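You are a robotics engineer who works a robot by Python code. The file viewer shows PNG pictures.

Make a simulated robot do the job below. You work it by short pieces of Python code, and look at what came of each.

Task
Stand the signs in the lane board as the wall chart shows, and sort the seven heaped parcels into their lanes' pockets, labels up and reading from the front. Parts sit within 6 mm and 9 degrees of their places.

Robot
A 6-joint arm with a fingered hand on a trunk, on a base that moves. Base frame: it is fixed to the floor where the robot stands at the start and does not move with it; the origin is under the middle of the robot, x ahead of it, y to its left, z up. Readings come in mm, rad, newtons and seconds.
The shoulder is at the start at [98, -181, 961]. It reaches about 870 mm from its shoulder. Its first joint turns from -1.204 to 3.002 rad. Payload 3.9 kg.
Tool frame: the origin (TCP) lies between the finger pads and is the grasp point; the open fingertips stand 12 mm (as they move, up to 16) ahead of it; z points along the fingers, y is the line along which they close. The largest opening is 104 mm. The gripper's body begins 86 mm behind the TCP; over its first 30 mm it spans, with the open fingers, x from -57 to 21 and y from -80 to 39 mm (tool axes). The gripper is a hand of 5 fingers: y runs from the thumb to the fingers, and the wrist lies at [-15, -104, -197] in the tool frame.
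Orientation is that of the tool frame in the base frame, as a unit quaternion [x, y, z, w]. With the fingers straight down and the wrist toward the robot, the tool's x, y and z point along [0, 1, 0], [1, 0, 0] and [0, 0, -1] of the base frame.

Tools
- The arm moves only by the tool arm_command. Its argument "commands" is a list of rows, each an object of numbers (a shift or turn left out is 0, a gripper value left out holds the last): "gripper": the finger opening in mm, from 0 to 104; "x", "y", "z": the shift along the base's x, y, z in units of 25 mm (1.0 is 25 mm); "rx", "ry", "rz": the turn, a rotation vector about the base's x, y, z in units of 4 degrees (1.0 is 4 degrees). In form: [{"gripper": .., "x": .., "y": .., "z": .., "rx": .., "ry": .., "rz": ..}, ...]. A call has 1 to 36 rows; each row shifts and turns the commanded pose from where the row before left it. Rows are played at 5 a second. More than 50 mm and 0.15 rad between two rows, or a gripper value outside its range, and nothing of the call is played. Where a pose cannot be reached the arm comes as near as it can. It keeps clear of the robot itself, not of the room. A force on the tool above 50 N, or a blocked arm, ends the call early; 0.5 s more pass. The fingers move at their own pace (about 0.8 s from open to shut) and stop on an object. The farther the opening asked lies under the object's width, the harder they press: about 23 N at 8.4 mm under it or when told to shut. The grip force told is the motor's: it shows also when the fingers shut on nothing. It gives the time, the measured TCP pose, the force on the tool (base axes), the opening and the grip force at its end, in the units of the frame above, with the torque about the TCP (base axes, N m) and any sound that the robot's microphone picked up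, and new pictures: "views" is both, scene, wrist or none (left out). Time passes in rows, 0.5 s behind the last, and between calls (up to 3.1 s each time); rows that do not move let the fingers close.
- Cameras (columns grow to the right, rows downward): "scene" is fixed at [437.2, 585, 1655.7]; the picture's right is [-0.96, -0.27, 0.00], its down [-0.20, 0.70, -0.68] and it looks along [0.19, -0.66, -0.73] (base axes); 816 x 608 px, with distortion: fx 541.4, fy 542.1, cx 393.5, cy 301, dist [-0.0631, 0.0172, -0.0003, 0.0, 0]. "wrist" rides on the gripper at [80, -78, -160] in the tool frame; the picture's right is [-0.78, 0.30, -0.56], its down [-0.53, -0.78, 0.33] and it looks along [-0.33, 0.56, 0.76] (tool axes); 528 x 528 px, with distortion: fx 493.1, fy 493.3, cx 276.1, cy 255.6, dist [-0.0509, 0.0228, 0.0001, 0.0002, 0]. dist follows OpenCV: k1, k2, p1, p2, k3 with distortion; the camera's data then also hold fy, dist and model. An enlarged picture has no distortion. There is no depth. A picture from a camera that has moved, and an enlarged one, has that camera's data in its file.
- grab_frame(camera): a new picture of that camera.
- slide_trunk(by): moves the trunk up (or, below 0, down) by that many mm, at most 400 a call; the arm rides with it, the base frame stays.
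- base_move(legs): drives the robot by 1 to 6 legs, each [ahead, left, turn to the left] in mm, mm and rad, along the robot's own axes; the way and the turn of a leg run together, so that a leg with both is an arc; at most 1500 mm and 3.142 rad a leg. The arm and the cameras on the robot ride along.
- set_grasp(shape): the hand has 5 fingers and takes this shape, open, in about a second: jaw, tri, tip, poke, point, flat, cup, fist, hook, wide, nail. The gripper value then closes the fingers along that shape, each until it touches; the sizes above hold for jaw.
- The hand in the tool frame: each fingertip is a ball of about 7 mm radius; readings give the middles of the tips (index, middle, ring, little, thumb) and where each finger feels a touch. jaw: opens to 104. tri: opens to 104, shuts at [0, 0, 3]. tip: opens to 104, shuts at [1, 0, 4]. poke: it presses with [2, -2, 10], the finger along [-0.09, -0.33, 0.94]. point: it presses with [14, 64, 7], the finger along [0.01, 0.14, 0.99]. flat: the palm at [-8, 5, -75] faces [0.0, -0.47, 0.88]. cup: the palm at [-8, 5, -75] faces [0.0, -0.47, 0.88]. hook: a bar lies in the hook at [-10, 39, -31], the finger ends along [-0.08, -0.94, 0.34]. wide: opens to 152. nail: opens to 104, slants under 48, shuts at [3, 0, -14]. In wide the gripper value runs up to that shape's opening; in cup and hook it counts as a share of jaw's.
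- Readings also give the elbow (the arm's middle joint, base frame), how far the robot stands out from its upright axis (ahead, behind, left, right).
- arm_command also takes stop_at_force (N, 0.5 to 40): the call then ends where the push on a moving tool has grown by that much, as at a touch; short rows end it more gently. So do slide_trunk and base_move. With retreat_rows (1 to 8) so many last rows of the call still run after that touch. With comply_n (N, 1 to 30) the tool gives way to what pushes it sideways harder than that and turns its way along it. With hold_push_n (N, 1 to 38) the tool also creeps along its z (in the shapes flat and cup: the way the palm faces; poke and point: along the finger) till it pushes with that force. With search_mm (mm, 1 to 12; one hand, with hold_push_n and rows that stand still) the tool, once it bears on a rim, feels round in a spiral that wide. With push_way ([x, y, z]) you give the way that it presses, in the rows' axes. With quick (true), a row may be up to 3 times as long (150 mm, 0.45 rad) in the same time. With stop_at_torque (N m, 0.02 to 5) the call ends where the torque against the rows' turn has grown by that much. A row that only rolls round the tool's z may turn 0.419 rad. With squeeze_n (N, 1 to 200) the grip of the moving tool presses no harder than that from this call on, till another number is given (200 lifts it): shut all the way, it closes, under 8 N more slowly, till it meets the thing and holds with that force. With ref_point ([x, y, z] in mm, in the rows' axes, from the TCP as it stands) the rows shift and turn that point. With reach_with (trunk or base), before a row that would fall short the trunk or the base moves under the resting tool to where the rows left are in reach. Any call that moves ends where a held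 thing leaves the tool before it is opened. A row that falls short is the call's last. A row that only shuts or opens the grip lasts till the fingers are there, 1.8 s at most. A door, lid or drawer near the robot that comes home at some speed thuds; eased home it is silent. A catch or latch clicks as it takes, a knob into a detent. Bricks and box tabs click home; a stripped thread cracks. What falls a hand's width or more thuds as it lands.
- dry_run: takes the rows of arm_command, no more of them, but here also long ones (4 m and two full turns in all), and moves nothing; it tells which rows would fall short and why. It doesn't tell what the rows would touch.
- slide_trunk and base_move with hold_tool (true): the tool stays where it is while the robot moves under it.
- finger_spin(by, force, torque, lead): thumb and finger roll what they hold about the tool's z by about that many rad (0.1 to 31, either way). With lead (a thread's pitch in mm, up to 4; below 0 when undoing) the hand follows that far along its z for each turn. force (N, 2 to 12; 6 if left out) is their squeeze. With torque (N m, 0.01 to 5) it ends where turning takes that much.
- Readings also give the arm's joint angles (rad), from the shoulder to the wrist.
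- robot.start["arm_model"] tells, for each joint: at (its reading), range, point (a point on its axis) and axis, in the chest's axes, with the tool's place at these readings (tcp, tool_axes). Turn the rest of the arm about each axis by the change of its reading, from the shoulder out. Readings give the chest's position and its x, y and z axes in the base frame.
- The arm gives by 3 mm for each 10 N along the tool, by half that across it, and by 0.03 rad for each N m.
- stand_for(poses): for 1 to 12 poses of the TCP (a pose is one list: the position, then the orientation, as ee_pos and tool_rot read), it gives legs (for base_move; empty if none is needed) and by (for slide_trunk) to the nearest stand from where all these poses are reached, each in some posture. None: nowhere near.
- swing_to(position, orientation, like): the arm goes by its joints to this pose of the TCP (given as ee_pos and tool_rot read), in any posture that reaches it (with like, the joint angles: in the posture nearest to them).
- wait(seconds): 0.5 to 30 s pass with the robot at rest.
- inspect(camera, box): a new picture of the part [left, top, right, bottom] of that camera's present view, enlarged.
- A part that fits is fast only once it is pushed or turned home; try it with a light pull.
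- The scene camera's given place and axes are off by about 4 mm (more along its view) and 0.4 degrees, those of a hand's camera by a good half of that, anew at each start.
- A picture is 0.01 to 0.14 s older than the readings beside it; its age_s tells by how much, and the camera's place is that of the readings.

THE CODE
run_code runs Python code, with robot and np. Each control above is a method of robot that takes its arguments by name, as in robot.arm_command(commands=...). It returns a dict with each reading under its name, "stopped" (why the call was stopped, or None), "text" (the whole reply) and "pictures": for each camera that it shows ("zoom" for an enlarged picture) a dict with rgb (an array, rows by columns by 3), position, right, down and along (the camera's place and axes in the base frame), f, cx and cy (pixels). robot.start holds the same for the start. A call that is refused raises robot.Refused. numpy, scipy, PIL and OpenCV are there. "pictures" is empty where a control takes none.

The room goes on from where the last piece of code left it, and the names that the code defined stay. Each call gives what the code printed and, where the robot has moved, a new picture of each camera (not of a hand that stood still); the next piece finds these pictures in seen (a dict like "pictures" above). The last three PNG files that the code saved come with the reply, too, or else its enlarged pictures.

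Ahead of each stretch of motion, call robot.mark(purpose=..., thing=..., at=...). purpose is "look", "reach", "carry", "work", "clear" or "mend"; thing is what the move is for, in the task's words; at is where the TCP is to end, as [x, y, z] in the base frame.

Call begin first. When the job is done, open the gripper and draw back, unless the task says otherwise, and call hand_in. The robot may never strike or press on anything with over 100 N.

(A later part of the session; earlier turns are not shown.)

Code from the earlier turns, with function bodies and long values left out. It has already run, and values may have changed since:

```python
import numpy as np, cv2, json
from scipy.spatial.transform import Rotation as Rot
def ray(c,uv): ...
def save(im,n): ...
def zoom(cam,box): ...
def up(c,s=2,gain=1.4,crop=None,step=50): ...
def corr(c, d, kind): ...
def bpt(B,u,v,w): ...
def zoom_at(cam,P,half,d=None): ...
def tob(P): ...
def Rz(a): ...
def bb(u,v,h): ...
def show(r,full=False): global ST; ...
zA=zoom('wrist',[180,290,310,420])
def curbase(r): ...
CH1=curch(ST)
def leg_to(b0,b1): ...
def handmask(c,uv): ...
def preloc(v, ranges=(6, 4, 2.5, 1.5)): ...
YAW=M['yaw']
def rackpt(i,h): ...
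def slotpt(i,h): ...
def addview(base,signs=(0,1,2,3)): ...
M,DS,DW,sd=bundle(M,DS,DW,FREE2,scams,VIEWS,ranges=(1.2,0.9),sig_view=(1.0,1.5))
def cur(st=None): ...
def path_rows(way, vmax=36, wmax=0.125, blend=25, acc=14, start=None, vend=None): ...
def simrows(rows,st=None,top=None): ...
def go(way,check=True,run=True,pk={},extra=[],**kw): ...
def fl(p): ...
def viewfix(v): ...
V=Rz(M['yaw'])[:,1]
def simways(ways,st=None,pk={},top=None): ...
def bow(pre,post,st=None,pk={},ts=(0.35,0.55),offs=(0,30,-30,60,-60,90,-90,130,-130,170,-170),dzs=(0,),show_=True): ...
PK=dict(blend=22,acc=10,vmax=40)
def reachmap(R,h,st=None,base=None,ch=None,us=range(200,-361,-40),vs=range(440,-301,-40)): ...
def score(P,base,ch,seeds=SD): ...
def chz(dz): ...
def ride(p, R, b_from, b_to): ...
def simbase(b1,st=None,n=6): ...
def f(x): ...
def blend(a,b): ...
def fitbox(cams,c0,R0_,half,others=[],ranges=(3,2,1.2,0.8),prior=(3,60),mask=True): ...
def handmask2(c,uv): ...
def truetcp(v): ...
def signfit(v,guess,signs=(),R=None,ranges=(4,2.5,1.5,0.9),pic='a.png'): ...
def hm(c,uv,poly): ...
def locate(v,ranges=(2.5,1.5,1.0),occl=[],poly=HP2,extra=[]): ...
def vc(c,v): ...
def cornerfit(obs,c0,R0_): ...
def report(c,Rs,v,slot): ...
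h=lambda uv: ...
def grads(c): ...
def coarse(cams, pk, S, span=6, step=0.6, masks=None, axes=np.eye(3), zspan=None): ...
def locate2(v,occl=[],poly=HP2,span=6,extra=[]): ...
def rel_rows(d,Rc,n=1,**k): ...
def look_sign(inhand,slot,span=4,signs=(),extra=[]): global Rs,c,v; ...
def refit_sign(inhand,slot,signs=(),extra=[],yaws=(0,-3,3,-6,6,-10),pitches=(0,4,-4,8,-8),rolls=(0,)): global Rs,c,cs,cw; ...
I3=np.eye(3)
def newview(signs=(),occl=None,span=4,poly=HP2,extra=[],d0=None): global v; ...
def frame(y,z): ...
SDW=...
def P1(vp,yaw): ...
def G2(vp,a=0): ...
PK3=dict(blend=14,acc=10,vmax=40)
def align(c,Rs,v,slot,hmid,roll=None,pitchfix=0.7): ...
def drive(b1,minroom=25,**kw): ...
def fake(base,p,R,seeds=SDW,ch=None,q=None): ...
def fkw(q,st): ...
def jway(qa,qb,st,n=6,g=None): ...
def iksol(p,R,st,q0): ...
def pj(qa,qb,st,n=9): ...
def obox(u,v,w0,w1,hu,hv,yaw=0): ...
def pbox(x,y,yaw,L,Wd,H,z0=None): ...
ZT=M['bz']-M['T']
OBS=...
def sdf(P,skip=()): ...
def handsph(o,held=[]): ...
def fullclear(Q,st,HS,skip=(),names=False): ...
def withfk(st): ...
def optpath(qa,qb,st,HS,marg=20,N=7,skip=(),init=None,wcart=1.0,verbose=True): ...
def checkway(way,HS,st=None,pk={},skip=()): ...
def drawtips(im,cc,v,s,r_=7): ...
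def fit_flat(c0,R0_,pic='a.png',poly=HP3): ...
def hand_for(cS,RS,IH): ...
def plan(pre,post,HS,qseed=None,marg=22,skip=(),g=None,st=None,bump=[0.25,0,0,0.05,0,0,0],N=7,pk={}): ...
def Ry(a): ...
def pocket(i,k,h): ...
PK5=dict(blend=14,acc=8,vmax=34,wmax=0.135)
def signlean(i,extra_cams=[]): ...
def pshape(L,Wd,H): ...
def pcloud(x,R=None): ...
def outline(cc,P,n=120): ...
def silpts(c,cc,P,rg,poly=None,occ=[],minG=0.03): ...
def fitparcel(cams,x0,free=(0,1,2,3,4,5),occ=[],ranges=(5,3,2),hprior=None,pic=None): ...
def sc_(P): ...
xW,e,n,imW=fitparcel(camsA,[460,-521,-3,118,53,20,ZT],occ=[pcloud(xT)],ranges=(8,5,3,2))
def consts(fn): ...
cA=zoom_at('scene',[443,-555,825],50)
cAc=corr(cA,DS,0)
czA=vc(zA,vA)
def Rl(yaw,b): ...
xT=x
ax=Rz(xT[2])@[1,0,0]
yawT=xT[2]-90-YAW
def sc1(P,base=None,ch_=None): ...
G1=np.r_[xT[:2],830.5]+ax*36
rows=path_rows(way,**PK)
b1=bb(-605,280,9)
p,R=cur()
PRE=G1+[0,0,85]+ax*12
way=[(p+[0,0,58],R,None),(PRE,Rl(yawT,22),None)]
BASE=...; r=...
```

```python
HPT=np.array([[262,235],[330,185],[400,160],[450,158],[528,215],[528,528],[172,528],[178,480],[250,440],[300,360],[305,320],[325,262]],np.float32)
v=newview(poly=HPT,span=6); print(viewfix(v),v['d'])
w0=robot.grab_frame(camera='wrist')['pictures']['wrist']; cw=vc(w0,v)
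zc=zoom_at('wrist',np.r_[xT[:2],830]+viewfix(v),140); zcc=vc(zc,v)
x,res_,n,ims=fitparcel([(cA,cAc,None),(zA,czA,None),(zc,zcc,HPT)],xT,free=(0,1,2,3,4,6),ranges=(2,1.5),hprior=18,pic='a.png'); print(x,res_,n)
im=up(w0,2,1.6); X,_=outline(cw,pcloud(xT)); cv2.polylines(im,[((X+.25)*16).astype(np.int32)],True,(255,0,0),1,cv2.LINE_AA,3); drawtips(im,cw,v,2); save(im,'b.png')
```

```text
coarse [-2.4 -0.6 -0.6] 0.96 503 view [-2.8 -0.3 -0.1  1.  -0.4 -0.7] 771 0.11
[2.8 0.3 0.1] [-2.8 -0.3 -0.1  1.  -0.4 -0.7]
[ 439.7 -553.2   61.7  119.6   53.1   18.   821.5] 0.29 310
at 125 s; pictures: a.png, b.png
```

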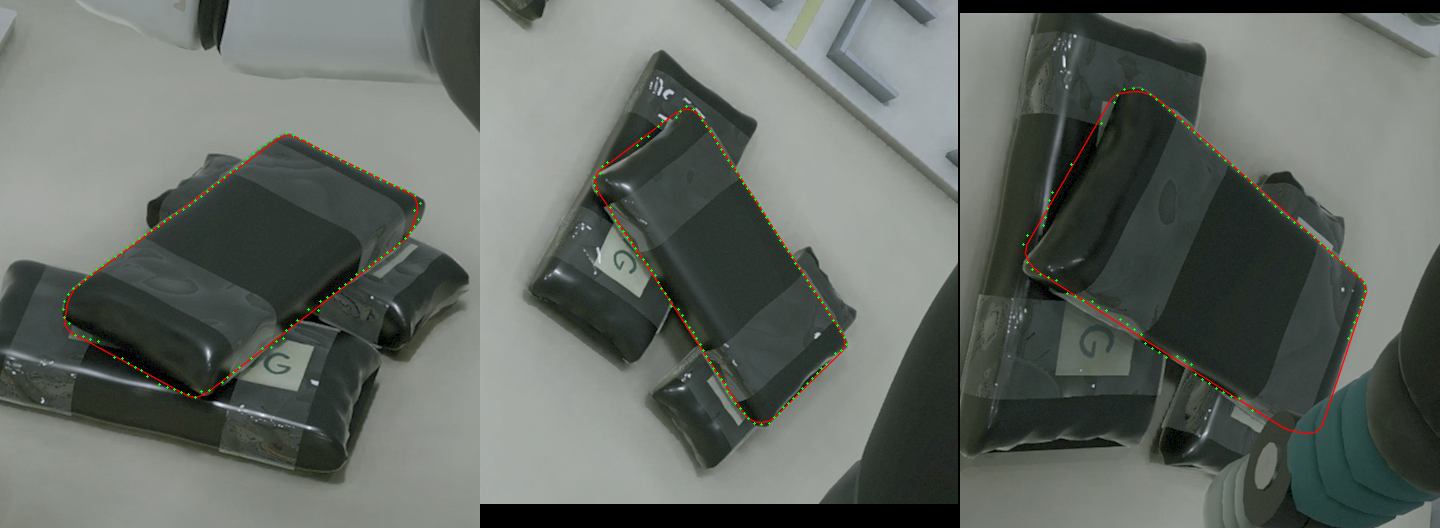

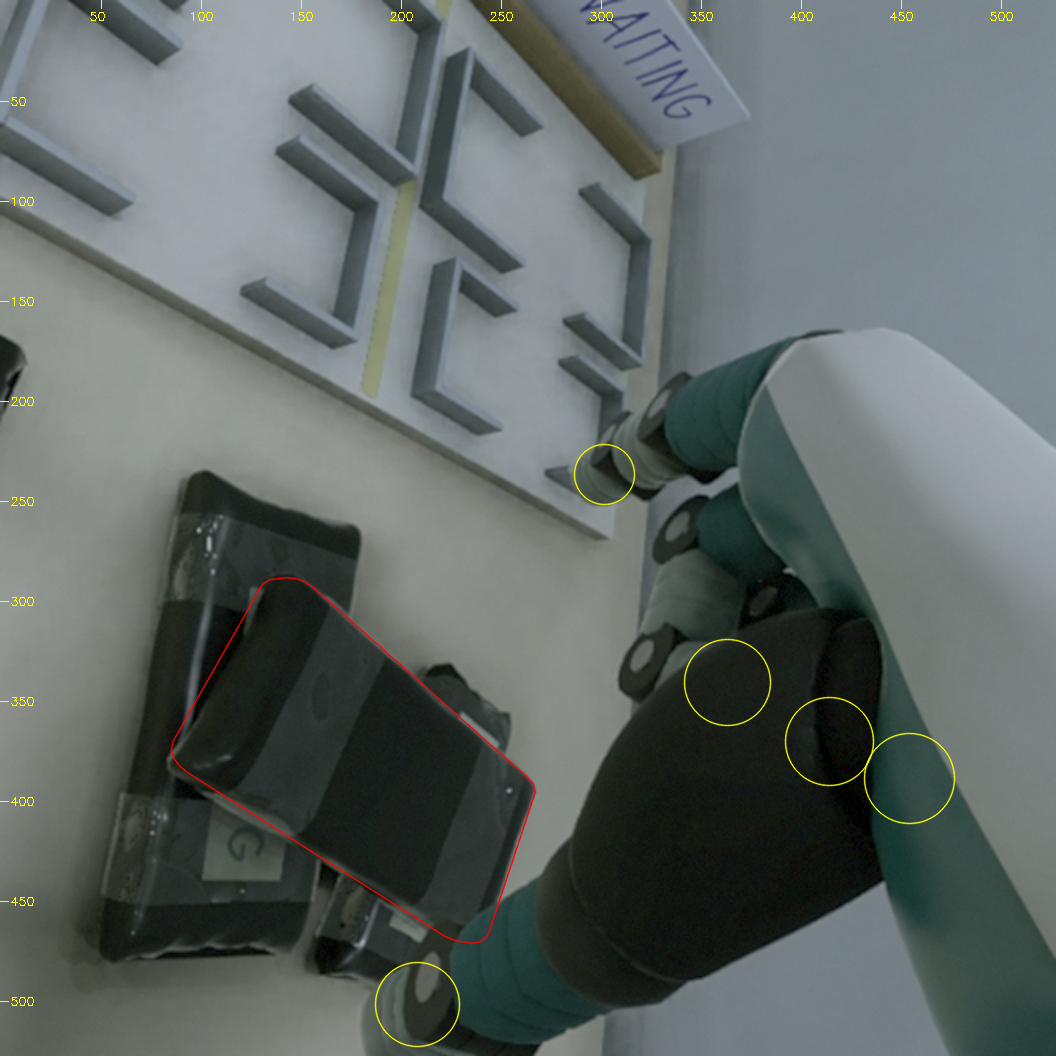

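```python
pt,Rt=truetcp(v)
for nm,uv in [('dip',(322,331)),('pip',(340,265)),('edge',(310,335))]:
    o,d=ray(cw,uv); o=Rt.T@(o-pt); d=Rt.T@d[0]
    for xx in(-3,-10): print(nm,xx,(o+d*(xx-o[0])/d[0]).round(1))
xT=x; print(ST['fingertips'],ST['width'])
```

```text
dip -3 [ -3.    0.5 -31.5]
dip -10 [-10.    7.2 -20.6]
pip -3 [ -3.   29.7 -31.1]
pip -10 [-10.   38.9 -20.1]
edge -3 [ -3.    0.6 -24.7]
edge -10 [-10.    7.3 -13.2]
[[-0.3, 58.1, 2.5], [-9.0, -3.8, -47.2], [-25.6, -7.3, -54.6], [-36.3, -9.6, -61.9], [0.0, -58.7, 1.8]] 91.0
at 125 s; pictures: none, as the robot has not moved
```

```python
ax=Rz(xT[2])@[1,0,0]; yawT=xT[2]-90-YAW; RG=Rl(yawT,46); PIN=np.array([0,0,3.])
Pp=np.r_[xT[:2],831.0]+ax*40.5; G=Pp-RG@PIN+viewfix(v)
way=[(G+[0,0,30],RG,74),(G,RG,74)]
Q=checkway(way,handsph(74),pk=PK3,skip=('heapA',))
robot.mark(purpose='reach',thing='face-down large parcel on the right heap',at=fl(G))
r=go(way,pk=dict(blend=14,acc=7,vmax=28,wmax=0.12,vend=4))
print(G,r['fingertips'],r.get('mean force'))
```

```text
check: rows 7 ikerr 0.0 dq 0.18 margin 0.41 min clear 14 to table (sphere 0, halfrow 14) self 9
sim: n 9 err 0.0 margin 0.44 self 11 room 31 dq 0.15 q [-0.09  0.2   0.    1.62 -0.78 -1.3   0.4 ]
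t 128.3 stop None | p [463.5, -514.1, 832.6] F [-0.1, 0.6, -0.7] w 72.4 ff 0.0 q [-0.1   0.19  0.    1.64 -0.79 -1.31  0.4 ]
    joints allow a turn about the tool's z of: [1.745, -1.92]
[ 462.7 -515.3  833.2] [[-0.5, 43.7, 4.2], [-9.0, -3.8, -47.2], [-25.6, -7.3, -54.6], [-36.5, -9.5, -61.1], [0.2, -44.5, 1.9]] None
at 128 s; pictures: scene, wrist
```

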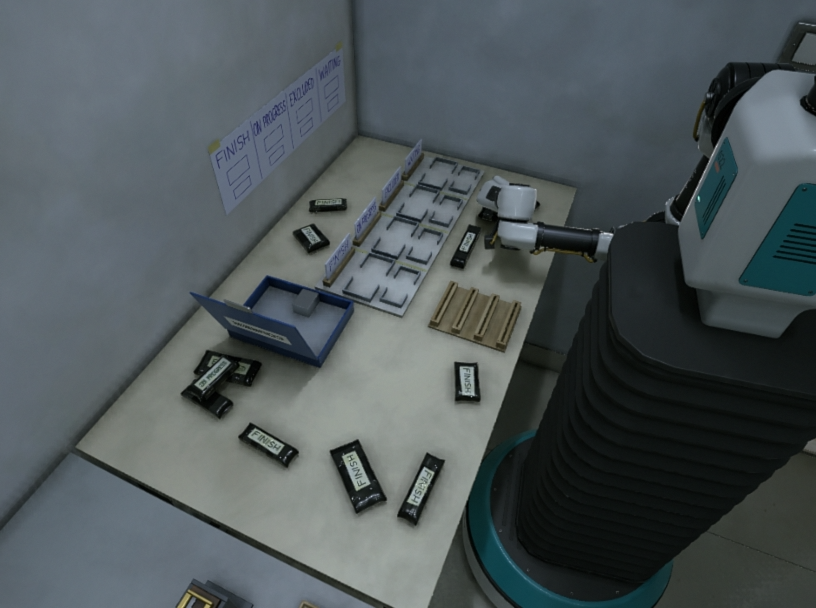

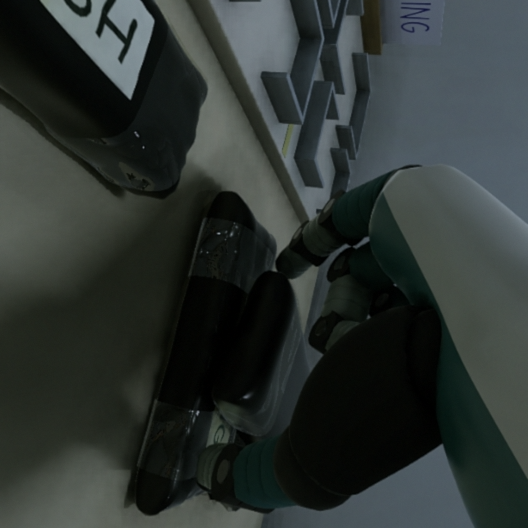

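```python
HPT2=np.array([[270,262],[330,190],[400,160],[450,158],[528,215],[528,528],[250,528],[190,490],[192,445],[275,425],[300,360],[305,320],[322,270]],np.float32)
v=newview(poly=HPT2,span=3); print(viewfix(v))
pt,Rt=truetcp(v)
for i in(0,4):
    P_=pt+Rt@np.array(ST['fingertips'][i]); print(P_.round(1),(Rz(xT[2]).T@(P_-np.r_[xT[:2],830.3])).round(1))
zc=zoom('wrist',[130,230,400,500]); zcc=vc(zc,v)
im=up(zc,2,2.2); X,_=outline(zcc,pcloud(xT)); cv2.polylines(im,[((X+.25)*16).astype(np.int32)],True,(255,0,0),1,cv2.LINE_AA,3); drawtips(im,zcc,v,2); save(im,'b.png')
```

```text
coarse [-0.3  0.3  2.4] 0.98 260 view [-3.  -0.4  2.4  0.2  2.  -0.3] 501 0.13
[ 3.   0.4 -2.4]
[ 497.4 -538.1  832.3] [ 40.7 -43.7   2. ]
[ 420.7 -494.5  833.7] [42.7 44.5  3.4]
at 128 s; pictures: b.png
```

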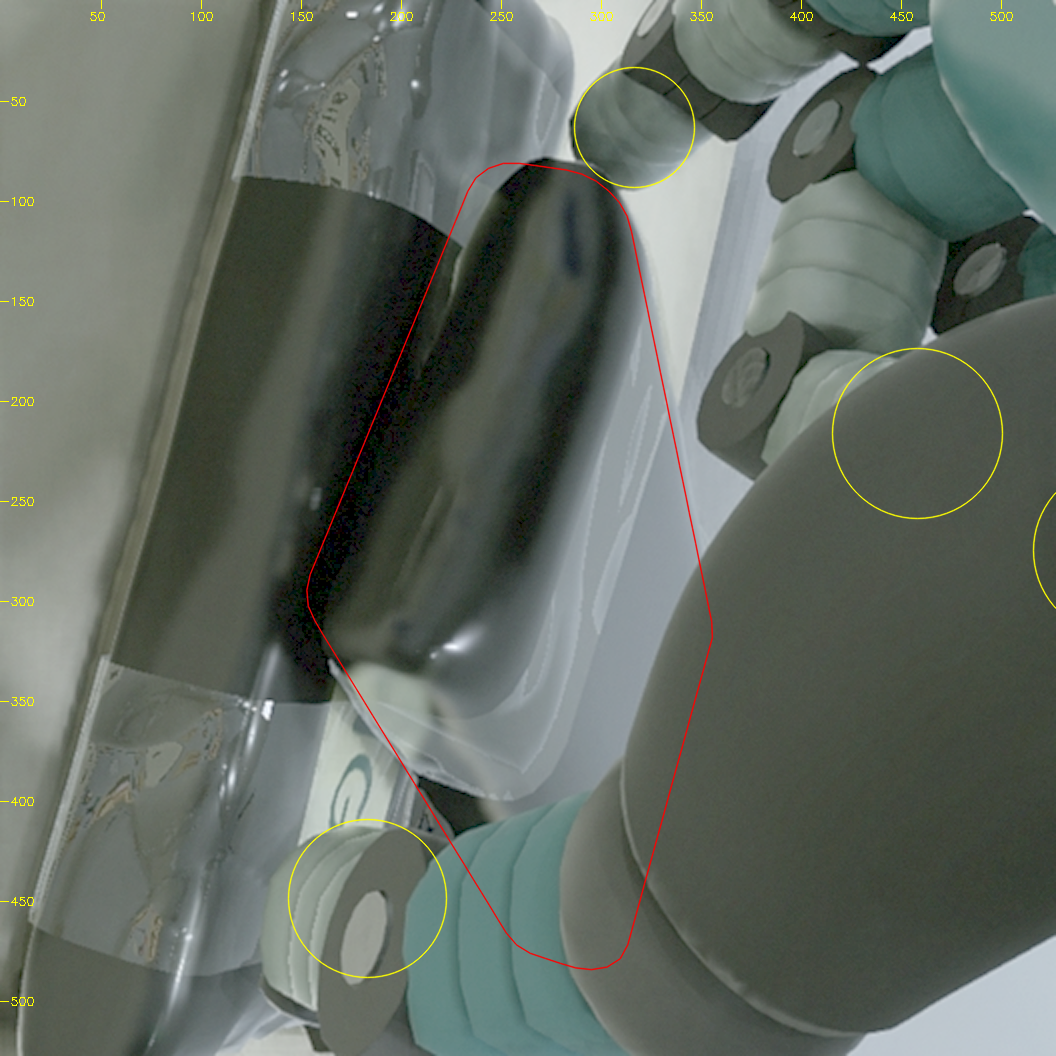

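```python
robot.mark(purpose='reach',thing='face-down large parcel on the right heap',at=fl(cur()[0]+[0,0,-2.3]))
rows=rel_rows([0,0,-2.3]-ax*0.8,I3,1,gripper=62)+[dict(gripper=0)]+[dict()]*2
r=show(robot.arm_command(commands=rows,squeeze_n=5.5)); print(r['fingertips'])
```

```text
t 130.3 stop None | p [460.6, -515.4, 831.0] F [1.1, -0.6, 0.4] w 49.2 ff 5.7 q [-0.1   0.19  0.    1.63 -0.78 -1.3   0.41]
    mean force: [-0.29, 0.02, -0.01]
    touch: [[-1.8, 24.8, 4.0], -, -, -, [0.5, -29.5, 2.1]]
    joints allow a turn about the tool's z of: [1.745, -1.92]
[[-0.9, 30.3, 4.2], [-7.4, -3.9, -55.7], [-25.3, -6.9, -62.8], [-35.9, -7.9, -68.4], [0.0, -34.1, 2.8]]
at 130 s; pictures: scene, wrist
```

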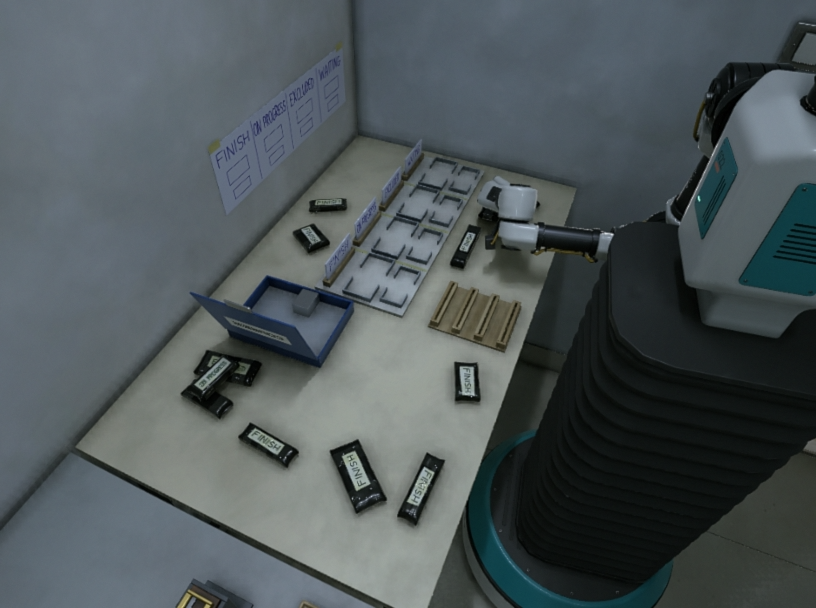

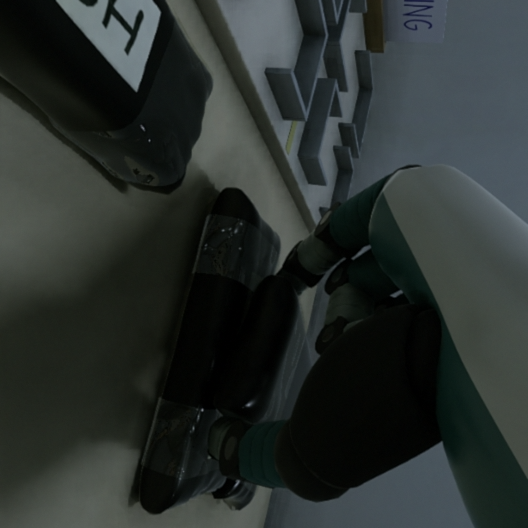

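```python
p,R=cur(); robot.mark(purpose='carry',thing='face-down large parcel',at=fl(p+[0,0,45]-ax*8))
r=go([(p+[0,0,45]-ax*8,Rl(yawT,36),None)],pk=dict(acc=6,vmax=20,wmax=0.1),extra=[{},{}])
print(r['fingertips'])
c1=zoom_at('scene',cur()[0],68); save(up(c1,1,2.0),'a.png')
```

```text
sim: n 7 err 0.0 margin 0.58 self 15 room 37 dq 0.10 q [-0.15  0.35  0.    1.87 -0.48 -1.43  0.4 ]
t 131.8 stop None | p [456.3, -521.9, 876.2] F [-0.5, 0.1, -0.3] w 49.2 ff 5.8 q [-0.15  0.34  0.    1.89 -0.49 -1.44  0.39]
    mean force: [-0.15, 0.04, -0.12]
    touch: [[-0.7, 24.5, 4.3], -, -, -, [-0.1, -28.8, 2.5]]
    joints allow a turn about the tool's z of: [1.571, -1.92]
[[-0.9, 30.3, 4.2], [-8.4, -3.7, -57.9], [-23.8, -5.1, -64.5], [-36.6, -8.5, -69.8], [0.0, -34.1, 2.8]]
at 132 s; pictures: scene, wrist, a.png
```

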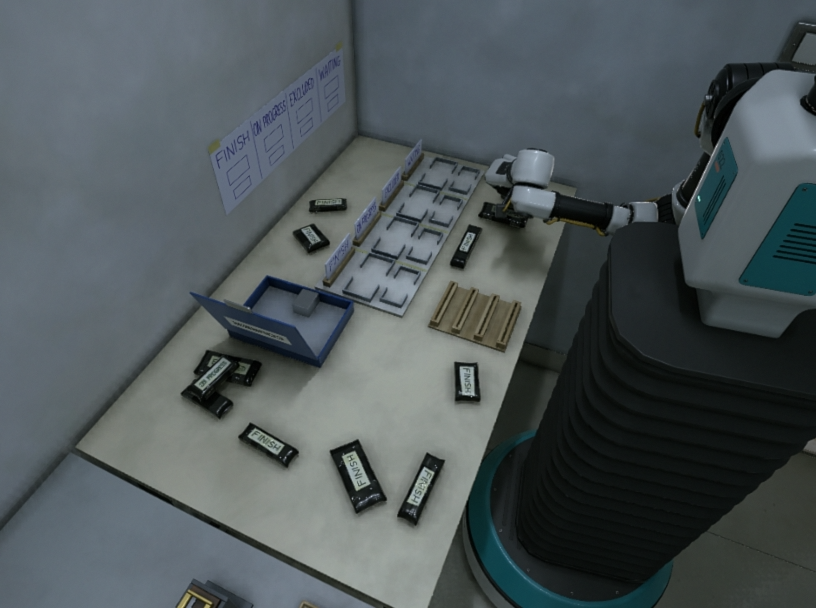

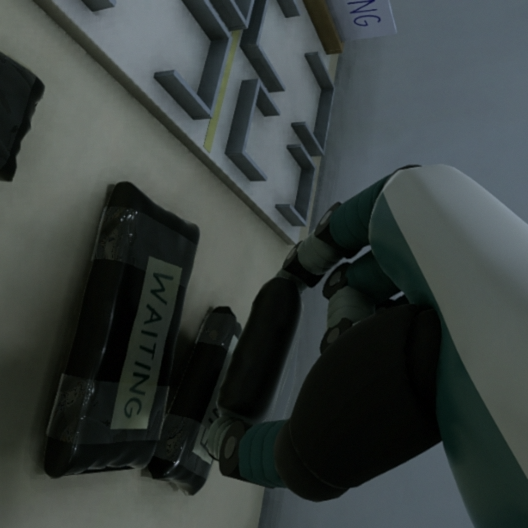

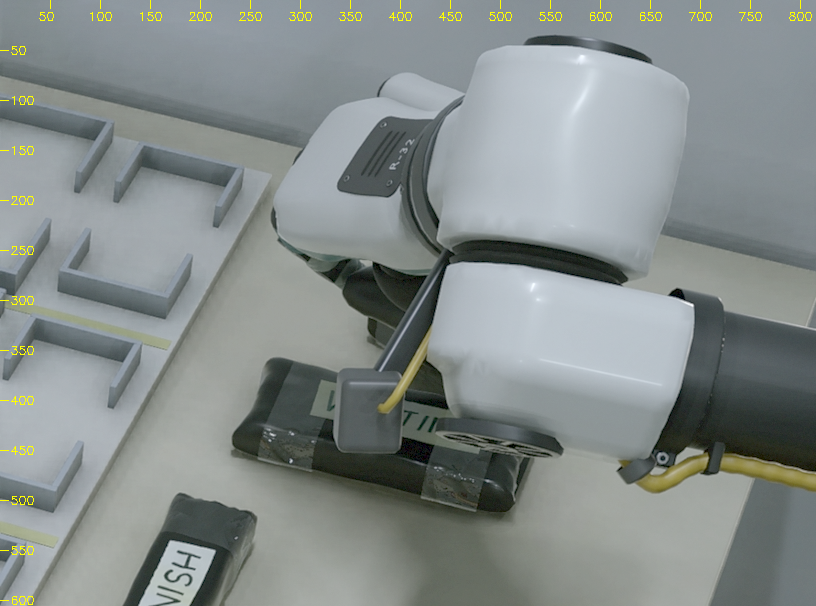

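```python
dpar=np.array([-np.cos(np.radians(46)),0,np.sin(np.radians(46))])
def heldsph(dp,L0,L1,Wd,r=9,pin=PIN): return [tuple(pin+dp*s+[0,y,0])+(r,) for s in np.linspace(L0+r,L1-r,5) for y in(-Wd/2+r,0,Wd/2-r)]
HSt=handsph(50,heldsph(dpar,-19,101,54))
p,R=cur(); H1=bpt(M,-55,45,135)
way=[(p+[0,0,45]+V*15,Rl(yawT*0.85,22),None),(H1,Rl(0,-44),None)]
Q=checkway(way,HSt,pk=PK5,skip=())
rows=path_rows(way,**PK5); pp,RR=cur()
for r_ in rows:
    pp=pp+25*np.array([r_[k] for k in'xyz']); RR=Rot.from_rotvec(np.radians(4)*np.array([r_[k] for k in('rx','ry','rz')])).as_matrix()@RR; print(tob(pp).round(),tob(pp+RR@(PIN+dpar*101)).round())
go(way,pk=PK5,run=False)
```

```text
check: rows 14 ikerr 0.0 dq 0.20 margin 0.35 min clear -0 to heapA (sphere 32, halfrow 15) self 56
[-203. -121.   71.] [-237. -216.   48.]
[-203. -117.   82.] [-235. -211.   53.]
[-203. -112.   99.] [-233. -203.   61.]
[-195.  -99.  112.] [-221. -186.   62.]
[-178.  -82.  115.] [-200. -162.   53.]
[-162.  -65.  117.] [-180. -137.   46.]
[-145.  -48.  120.] [-160. -111.   40.]
[-128.  -30.  123.] [-140.  -83.   35.]
[-111.  -13.  126.] [-120.  -54.   31.]
[-94.   4. 128.] [-100.  -24.   29.]
[-79.  21. 131.] [-82.   4.  29.]
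[-67.  33. 133.] [-68.  25.  30.]
[-59.  41. 134.] [-59.  40.  31.]
[-55.  45. 135.] [-55.  47.  32.]
sim: n 14 err 0.0 margin 0.36 self 66 room 106 dq 0.19 q [ 0.12  0.73  0.    1.73  1.23 -0.95  0.43]
NOT RUN: every row is in reach
at 132 s; pictures: scene, wrist
```

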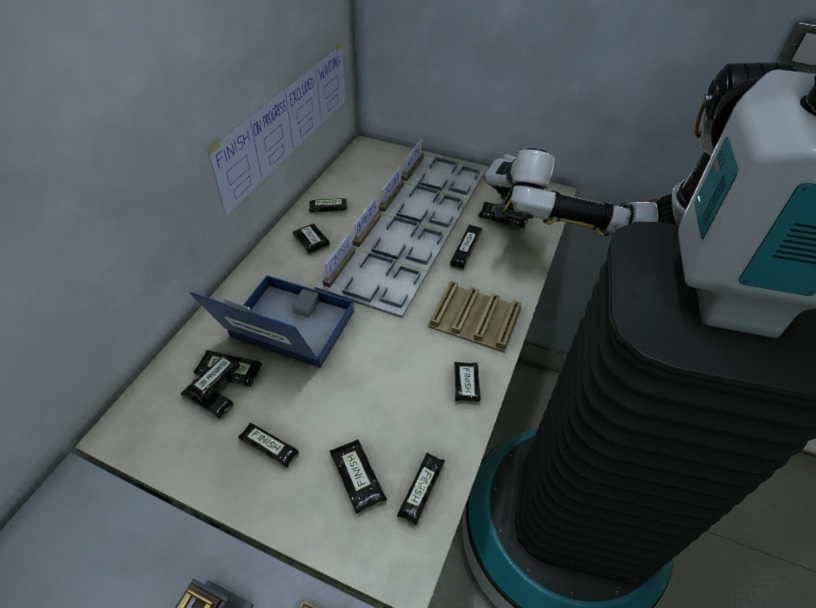

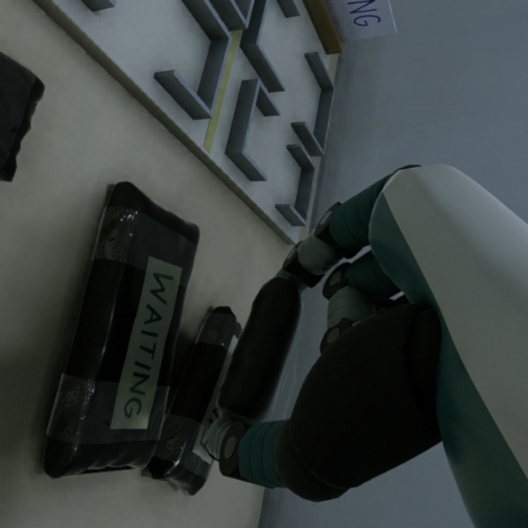

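```python
OBS['heapA']=pbox(440,-555,-10,130,130,23)
p,R=cur(); H1=bpt(M,-90,25,138)
way=[(p+[0,0,50]+V*15,Rl(yawT*0.85,22),None),(H1,Rl(0,-44),None)]
Q=checkway(way,HSt,pk=PK5,skip=())
robot.mark(purpose='carry',thing='face-down large parcel',at=fl(H1))
r=go(way,pk=PK5)
print(r['fingertips'])
c1=zoom_at('scene',cur()[0]-[0,0,45],68); save(up(c1,2,1.8),'a.png')
```

```text
check: rows 14 ikerr 0.0 dq 0.21 margin 0.32 min clear 19 to board (sphere 33, halfrow 21) self 56
sim: n 14 err 0.0 margin 0.33 self 66 room 85 dq 0.20 q [-0.06  0.91  0.    1.83  1.35 -0.79  0.47]
t 135.0 stop None | p [592.3, -392.6, 947.5] F [0.3, -0.6, -1.1] w 47.4 ff 5.5 q [-0.07  0.92  0.    1.86  1.32 -0.79  0.51]
    touch: [[-0.9, 25.8, 4.1], -, -, -, [-0.6, -27.8, 2.7]]
    joints allow a turn about the tool's z of: [1.396, -1.745]
[[0.2, 31.0, 4.1], [-8.4, -3.7, -57.9], [-25.0, -5.2, -64.7], [-37.3, -5.9, -70.6], [-0.8, -34.0, 3.0]]
at 135 s; pictures: scene, wrist, a.png
```

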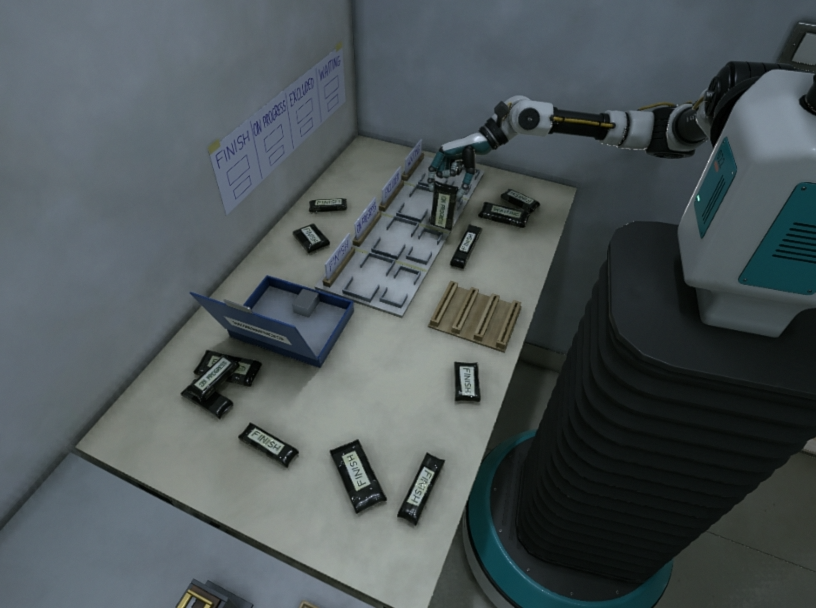

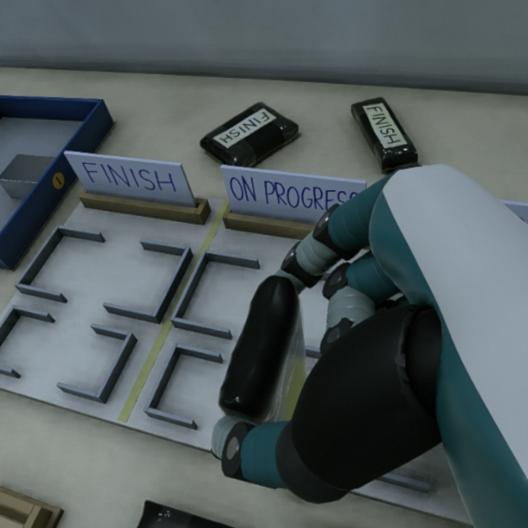

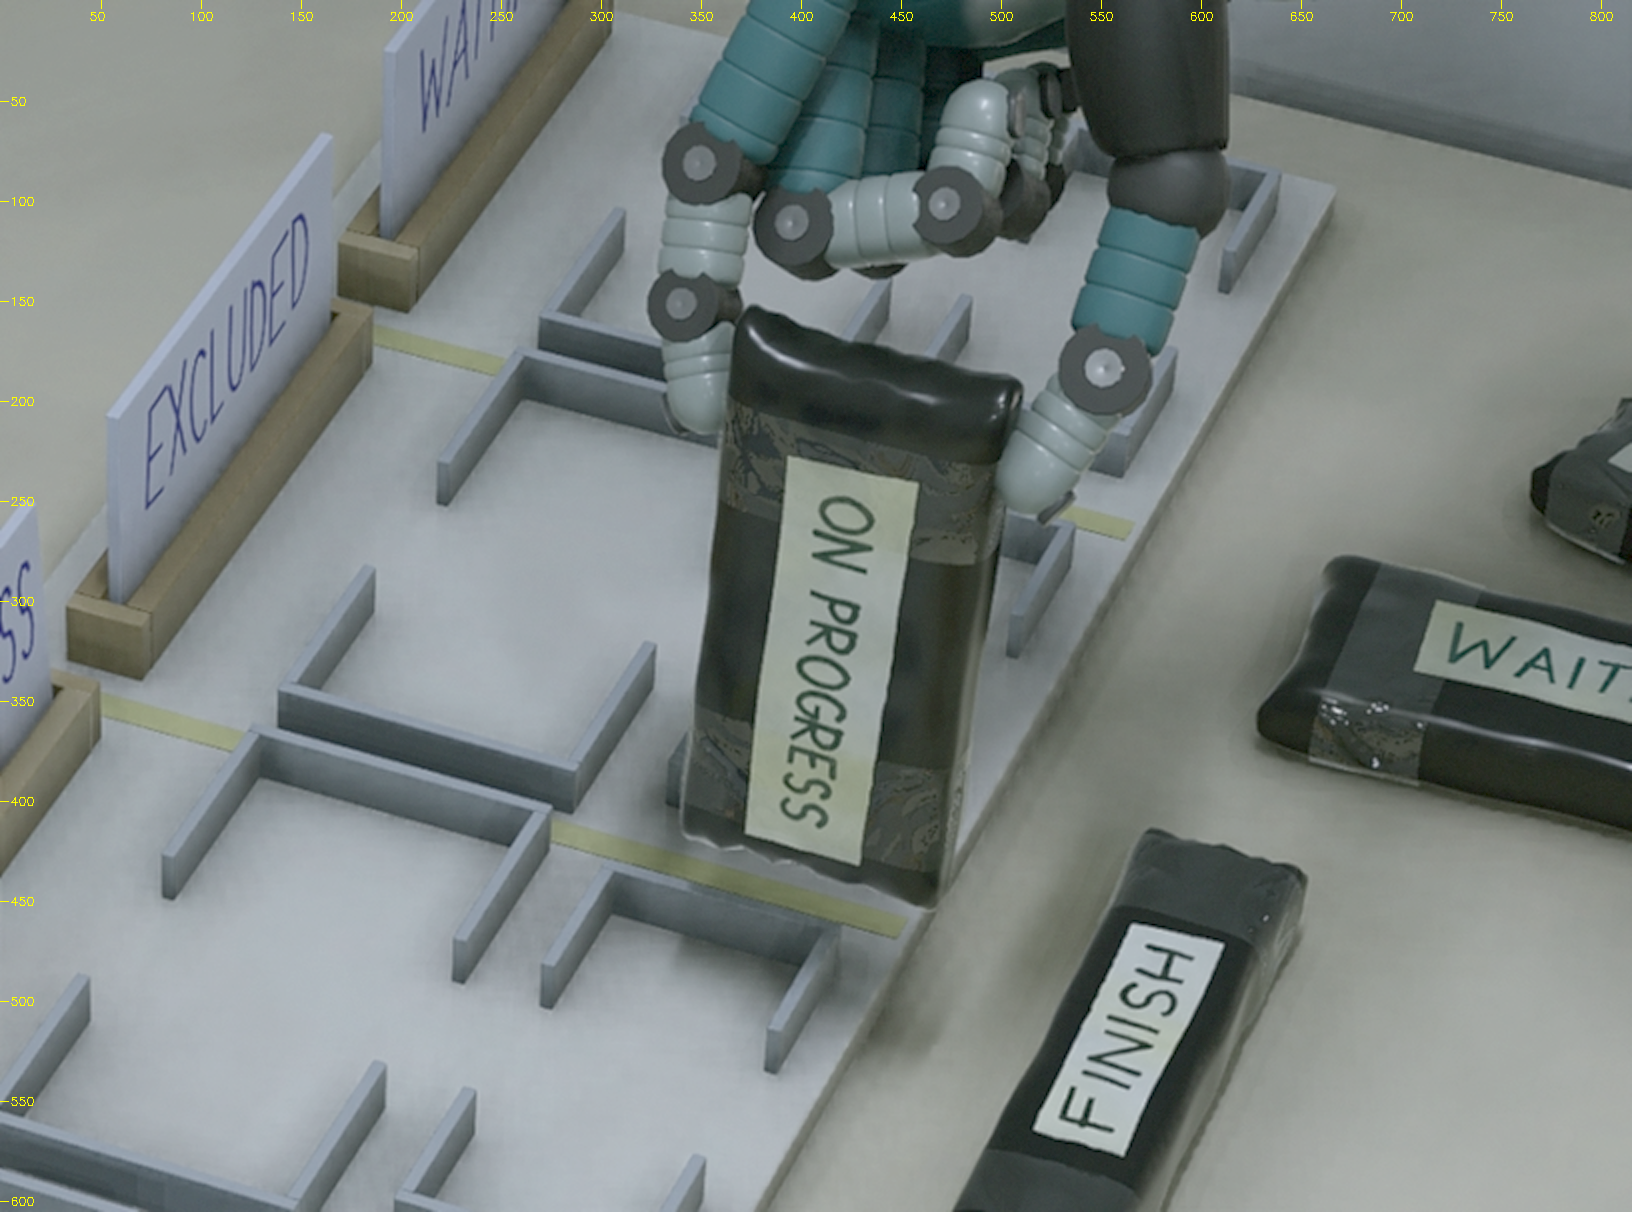

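```python
rng_=np.random.default_rng(1); SDR=np.r_[SDW,np.c_[rng_.uniform(-0.6,1.3,24),rng_.uniform(0,1.3,24),np.zeros(24),rng_.uniform(0.6,2.1,24),rng_.uniform(-2.6,2.6,24),rng_.uniform(-1.8,-0.3,24),rng_.uniform(-2.8,2.8,24)]]
def layposes(c,yaw,w0=0,L=119,stub=19,H=18,lean0=46,wend=19):
    # c: final centre of the parcel; the far end lies toward tool +x
    xh=Ry(yaw)[:,0]; E2=np.array(c)+xh*L/2; out=[]
    for phi,lean in((90,lean0-90),(115,lean0-115),(145,-50),(174,-30)):
        a=np.radians(180-phi); out.append((E2-xh*((L-stub)*np.cos(a)+(12 if phi<150 else 0))+[0,0,(L-stub)*np.sin(a)+H/2*np.cos(a)+(20 if phi==90 else 0)],Rl(yaw,lean)))
    return out
for bs in [curbase(ST),bb(-560,330,0),bb(-560,420,-10),bb(-560,500,-20),bb(-540,420,0),bb(-560,250,0)]:
    s,q=score(layposes(pocket(1,'L',0),180),bs,CH1,SDR); print(tob([bs[0],bs[1],0])[:2].round(),round(bs[2]-YAW),s.round(),q.round(1).tolist())
for nm,c in dict(free=bpt(M,-255,30,-8),left=bpt(M,-110,390,-8)).items():
  for yw in(-135,-110,-90,-70,-45,45,70,90,110):
    s,q=score(layposes(c,yw)+[(c+[0,0,9],Ry(yw+180))],curbase(ST),CH1,SDR); print(nm,yw,s.round(),q[1].round(1),q[-1].round(1))
```

```text
[-605.  274.] 9 [ -79. -116. -117. -113.] [[1.0, -0.0, 0.0, 0.4, -0.5, -2.0, -2.8], [0.9, -0.2, 0.0, 0.4, -0.9, -2.0, -2.6], [0.9, -0.2, 0.0, 0.4, -0.5, -2.0, -2.6], [0.9, -0.1, 0.0, 0.5, -0.3, -2.0, -2.7]]
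[-560.  330.] 0 [-66. -97. -85. -92.] [[1.0, -0.1, 0.0, 0.5, -0.7, -2.0, -2.9], [1.2, -0.2, 0.0, 0.0, -0.8, -1.8, -2.4], [1.2, -0.1, 0.0, 0.1, 2.5, 1.9, 0.4], [1.1, -0.2, 0.0, 0.1, -0.4, -1.8, -2.7]]
[-560.  420.] -10 [ -93. -126. -106. -133.] [[1.1, -0.0, 0.0, 0.5, 2.4, 2.0, -0.1], [1.1, -0.1, 0.0, 0.3, 2.0, 2.0, 0.2], [0.9, -0.1, 0.0, 0.7, 2.2, 2.0, -0.0], [0.9, -0.2, 0.0, 0.4, -0.5, -2.0, -2.9]]
[-560.  500.] -20 [-123. -171. -160. -148.] [[1.0, -0.2, 0.0, 0.4, -0.9, -1.7, -3.0], [1.2, -0.2, 0.0, 0.1, 2.0, 1.9, 0.2], [1.0, -0.3, 0.0, 0.1, -0.9, -1.6, -2.8], [0.9, -0.2, 0.0, 0.4, -0.6, -1.8, -3.0]]
[-540.  420.] 0 [ -60. -150.  -69.  -84.] [[1.0, 0.0, 0.0, 0.4, -0.7, -2.0, -3.0], [1.2, -0.1, 0.0, 0.0, -0.9, -1.7, -2.4], [1.2, 0.0, 0.0, 0.1, 2.5, 1.9, 0.3], [0.9, -0.1, 0.0, 0.4, -0.4, -2.0, -2.9]]
[-560.  250.] 0 [ -73. -112. -100. -110.] [[1.0, -0.2, 0.0, 0.4, -0.6, -2.0, -2.7], [1.0, -0.3, 0.0, 0.1, -0.9, -1.9, -2.4], [1.2, -0.2, 0.0, 0.1, 2.4, 1.9, 0.4], [1.1, -0.3, 0.0, 0.1, -0.3, -1.8, -2.6]]
free -135 [ -22.  -46.  -34. -155.   34.] [-0.2 -0.3  0.   1.6 -1.6 -1.6  3. ] [-0.5  0.7  0.   2.1  0.8 -0.9 -0.4]
free -110 [-130.  -32.  -24. -145.   34.] [-0.5 -0.3  0.   1.8 -1.6 -1.1  3. ] [-0.3  0.8  0.   2.   1.2 -1.1 -0.9]
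free -90 [-124.  -31. -102. -125.   34.] [-0.6 -0.1  0.   1.9 -1.6 -0.8  3. ] [-0.2  0.7  0.   1.9  1.3 -1.4 -1.2]
free -70 [-87. -38.   4. -50.  34.] [-0.7  0.2  0.   1.9 -1.5 -0.5 -3. ] [-0.   0.6  0.   1.8  1.3 -1.7 -1.5]
free -45 [ 25.  39.  19.  25. -42.] [-0.8  0.7  0.   1.9 -1.8 -0.4 -2.4] [ 0.1  0.4  0.   1.7  1.1 -2.  -1.9]
free 45 [ 47.  39.  43.  25. -77.] [ 0.   0.8  0.   1.3  2.1 -1.6 -0.4] [ 0.1 -0.1  0.   1.6 -0.5 -2.   2.3]
free 70 [ 68. -68. -23.  25. -78.] [ 0.4  0.6  0.   1.1  1.7 -2.  -0.5] [ 0.  -0.1  0.   1.7 -0.7 -1.9  1.9]
free 90 [ -51. -157. -102.  -25.  -88.] [ 0.7  0.4  0.   0.7  1.2 -2.  -0.9] [-0.1 -0.1  0.   1.8 -0.8 -1.7  1.6]
free 110 [-170. -112. -141.  -87.  -88.] [ 1.   0.2  0.   0.   0.4 -2.  -1.5] [-0.2 -0.1  0.   1.9 -0.8 -1.5  1.3]
left -135 [-129. -203. -201. -150.  -90.] [ 0.7 -0.4  0.   0.6  1.6  2.   0.1] [ 0.3 -0.4  0.   1.4 -0.1 -1.1 -0.6]
left -110 [-206. -202. -254. -215.  -65.] [ 0.6 -0.4  0.   0.1 -1.7 -1.8 -2.7] [ 0.4 -0.4  0.   1.3  0.2 -1.3 -1. ]
left -90 [-232. -172. -223. -250.  -28.] [ 0.1 -0.4  0.   0.9 -2.1 -1.2 -3. ] [ 0.5 -0.3  0.   1.1  0.3 -1.5 -1.3]
left -70 [-240. -124. -195. -228.   14.] [-0.1 -0.4  0.   1.2 -2.3 -0.7 -3. ] [ 0.7 -0.3  0.   0.8  0.4 -1.6 -1.6]
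left -45 [-204.  -64. -174. -187.  -33.] [-0.1 -0.4  0.   1.4 -2.1 -0.1  2.9] [ 0.9 -0.3  0.   0.5  0.4 -1.6 -1.9]
left 45 [-52.  35.  33.  -8. -83.] [ 0.6 -0.1  0.   0.9  1.2 -1.5 -0.2] [ 0.9 -0.3  0.   0.5  2.8  2.  -0.3]
left 70 [  11.  -62.  -59.  -33. -161.] [ 0.8 -0.1  0.   0.7  1.1 -1.8 -0.4] [ 0.8 -0.4  0.   0.4 -0.7 -1.8  2.7]
left 90 [  20. -101.  -92.  -70. -161.] [ 0.8 -0.1  0.   0.7  1.  -2.  -0.5] [ 0.9 -0.4  0.   0.1 -0.8 -1.6  2.5]
left 110 [ -43. -128. -131. -112. -183.] [ 0.9 -0.2  0.   0.7  0.8 -2.  -0.7] [ 0.6 -0.4  0.   0.5 -1.1 -1.6  2. ]
at 135 s; pictures: none, as the robot has not moved
```

```python
cA2=zoom_at('scene',[440,-560,815],50); save(up(cA2,2,1.8),'a.png')
cA2c=corr(cA2,DS,0)
x,res_,n,ims=fitparcel([(cA2,cA2c,None)],xW,free=(0,1,2),ranges=(3,2,1.5),hprior=18); print(x,res_,n); xW2=x
x,res_,n,ims2=fitparcel([(cA2,cA2c,None)],[420,-590,-25,97,36.5,20,ZT],free=(0,1,2),ranges=(8,5,3,2),hprior=20); print(x,res_,n); xS=x
save(np.hstack(ims+ims2),'b.png')
```

```text
[ 454.5 -520.9   -5.8  119.7   53.4   17.6  803. ] 0.29 119
[ 421.4 -589.2  -24.8   97.    36.5   20.   803. ] 0.38 119
at 135 s; pictures: a.png, b.png
```

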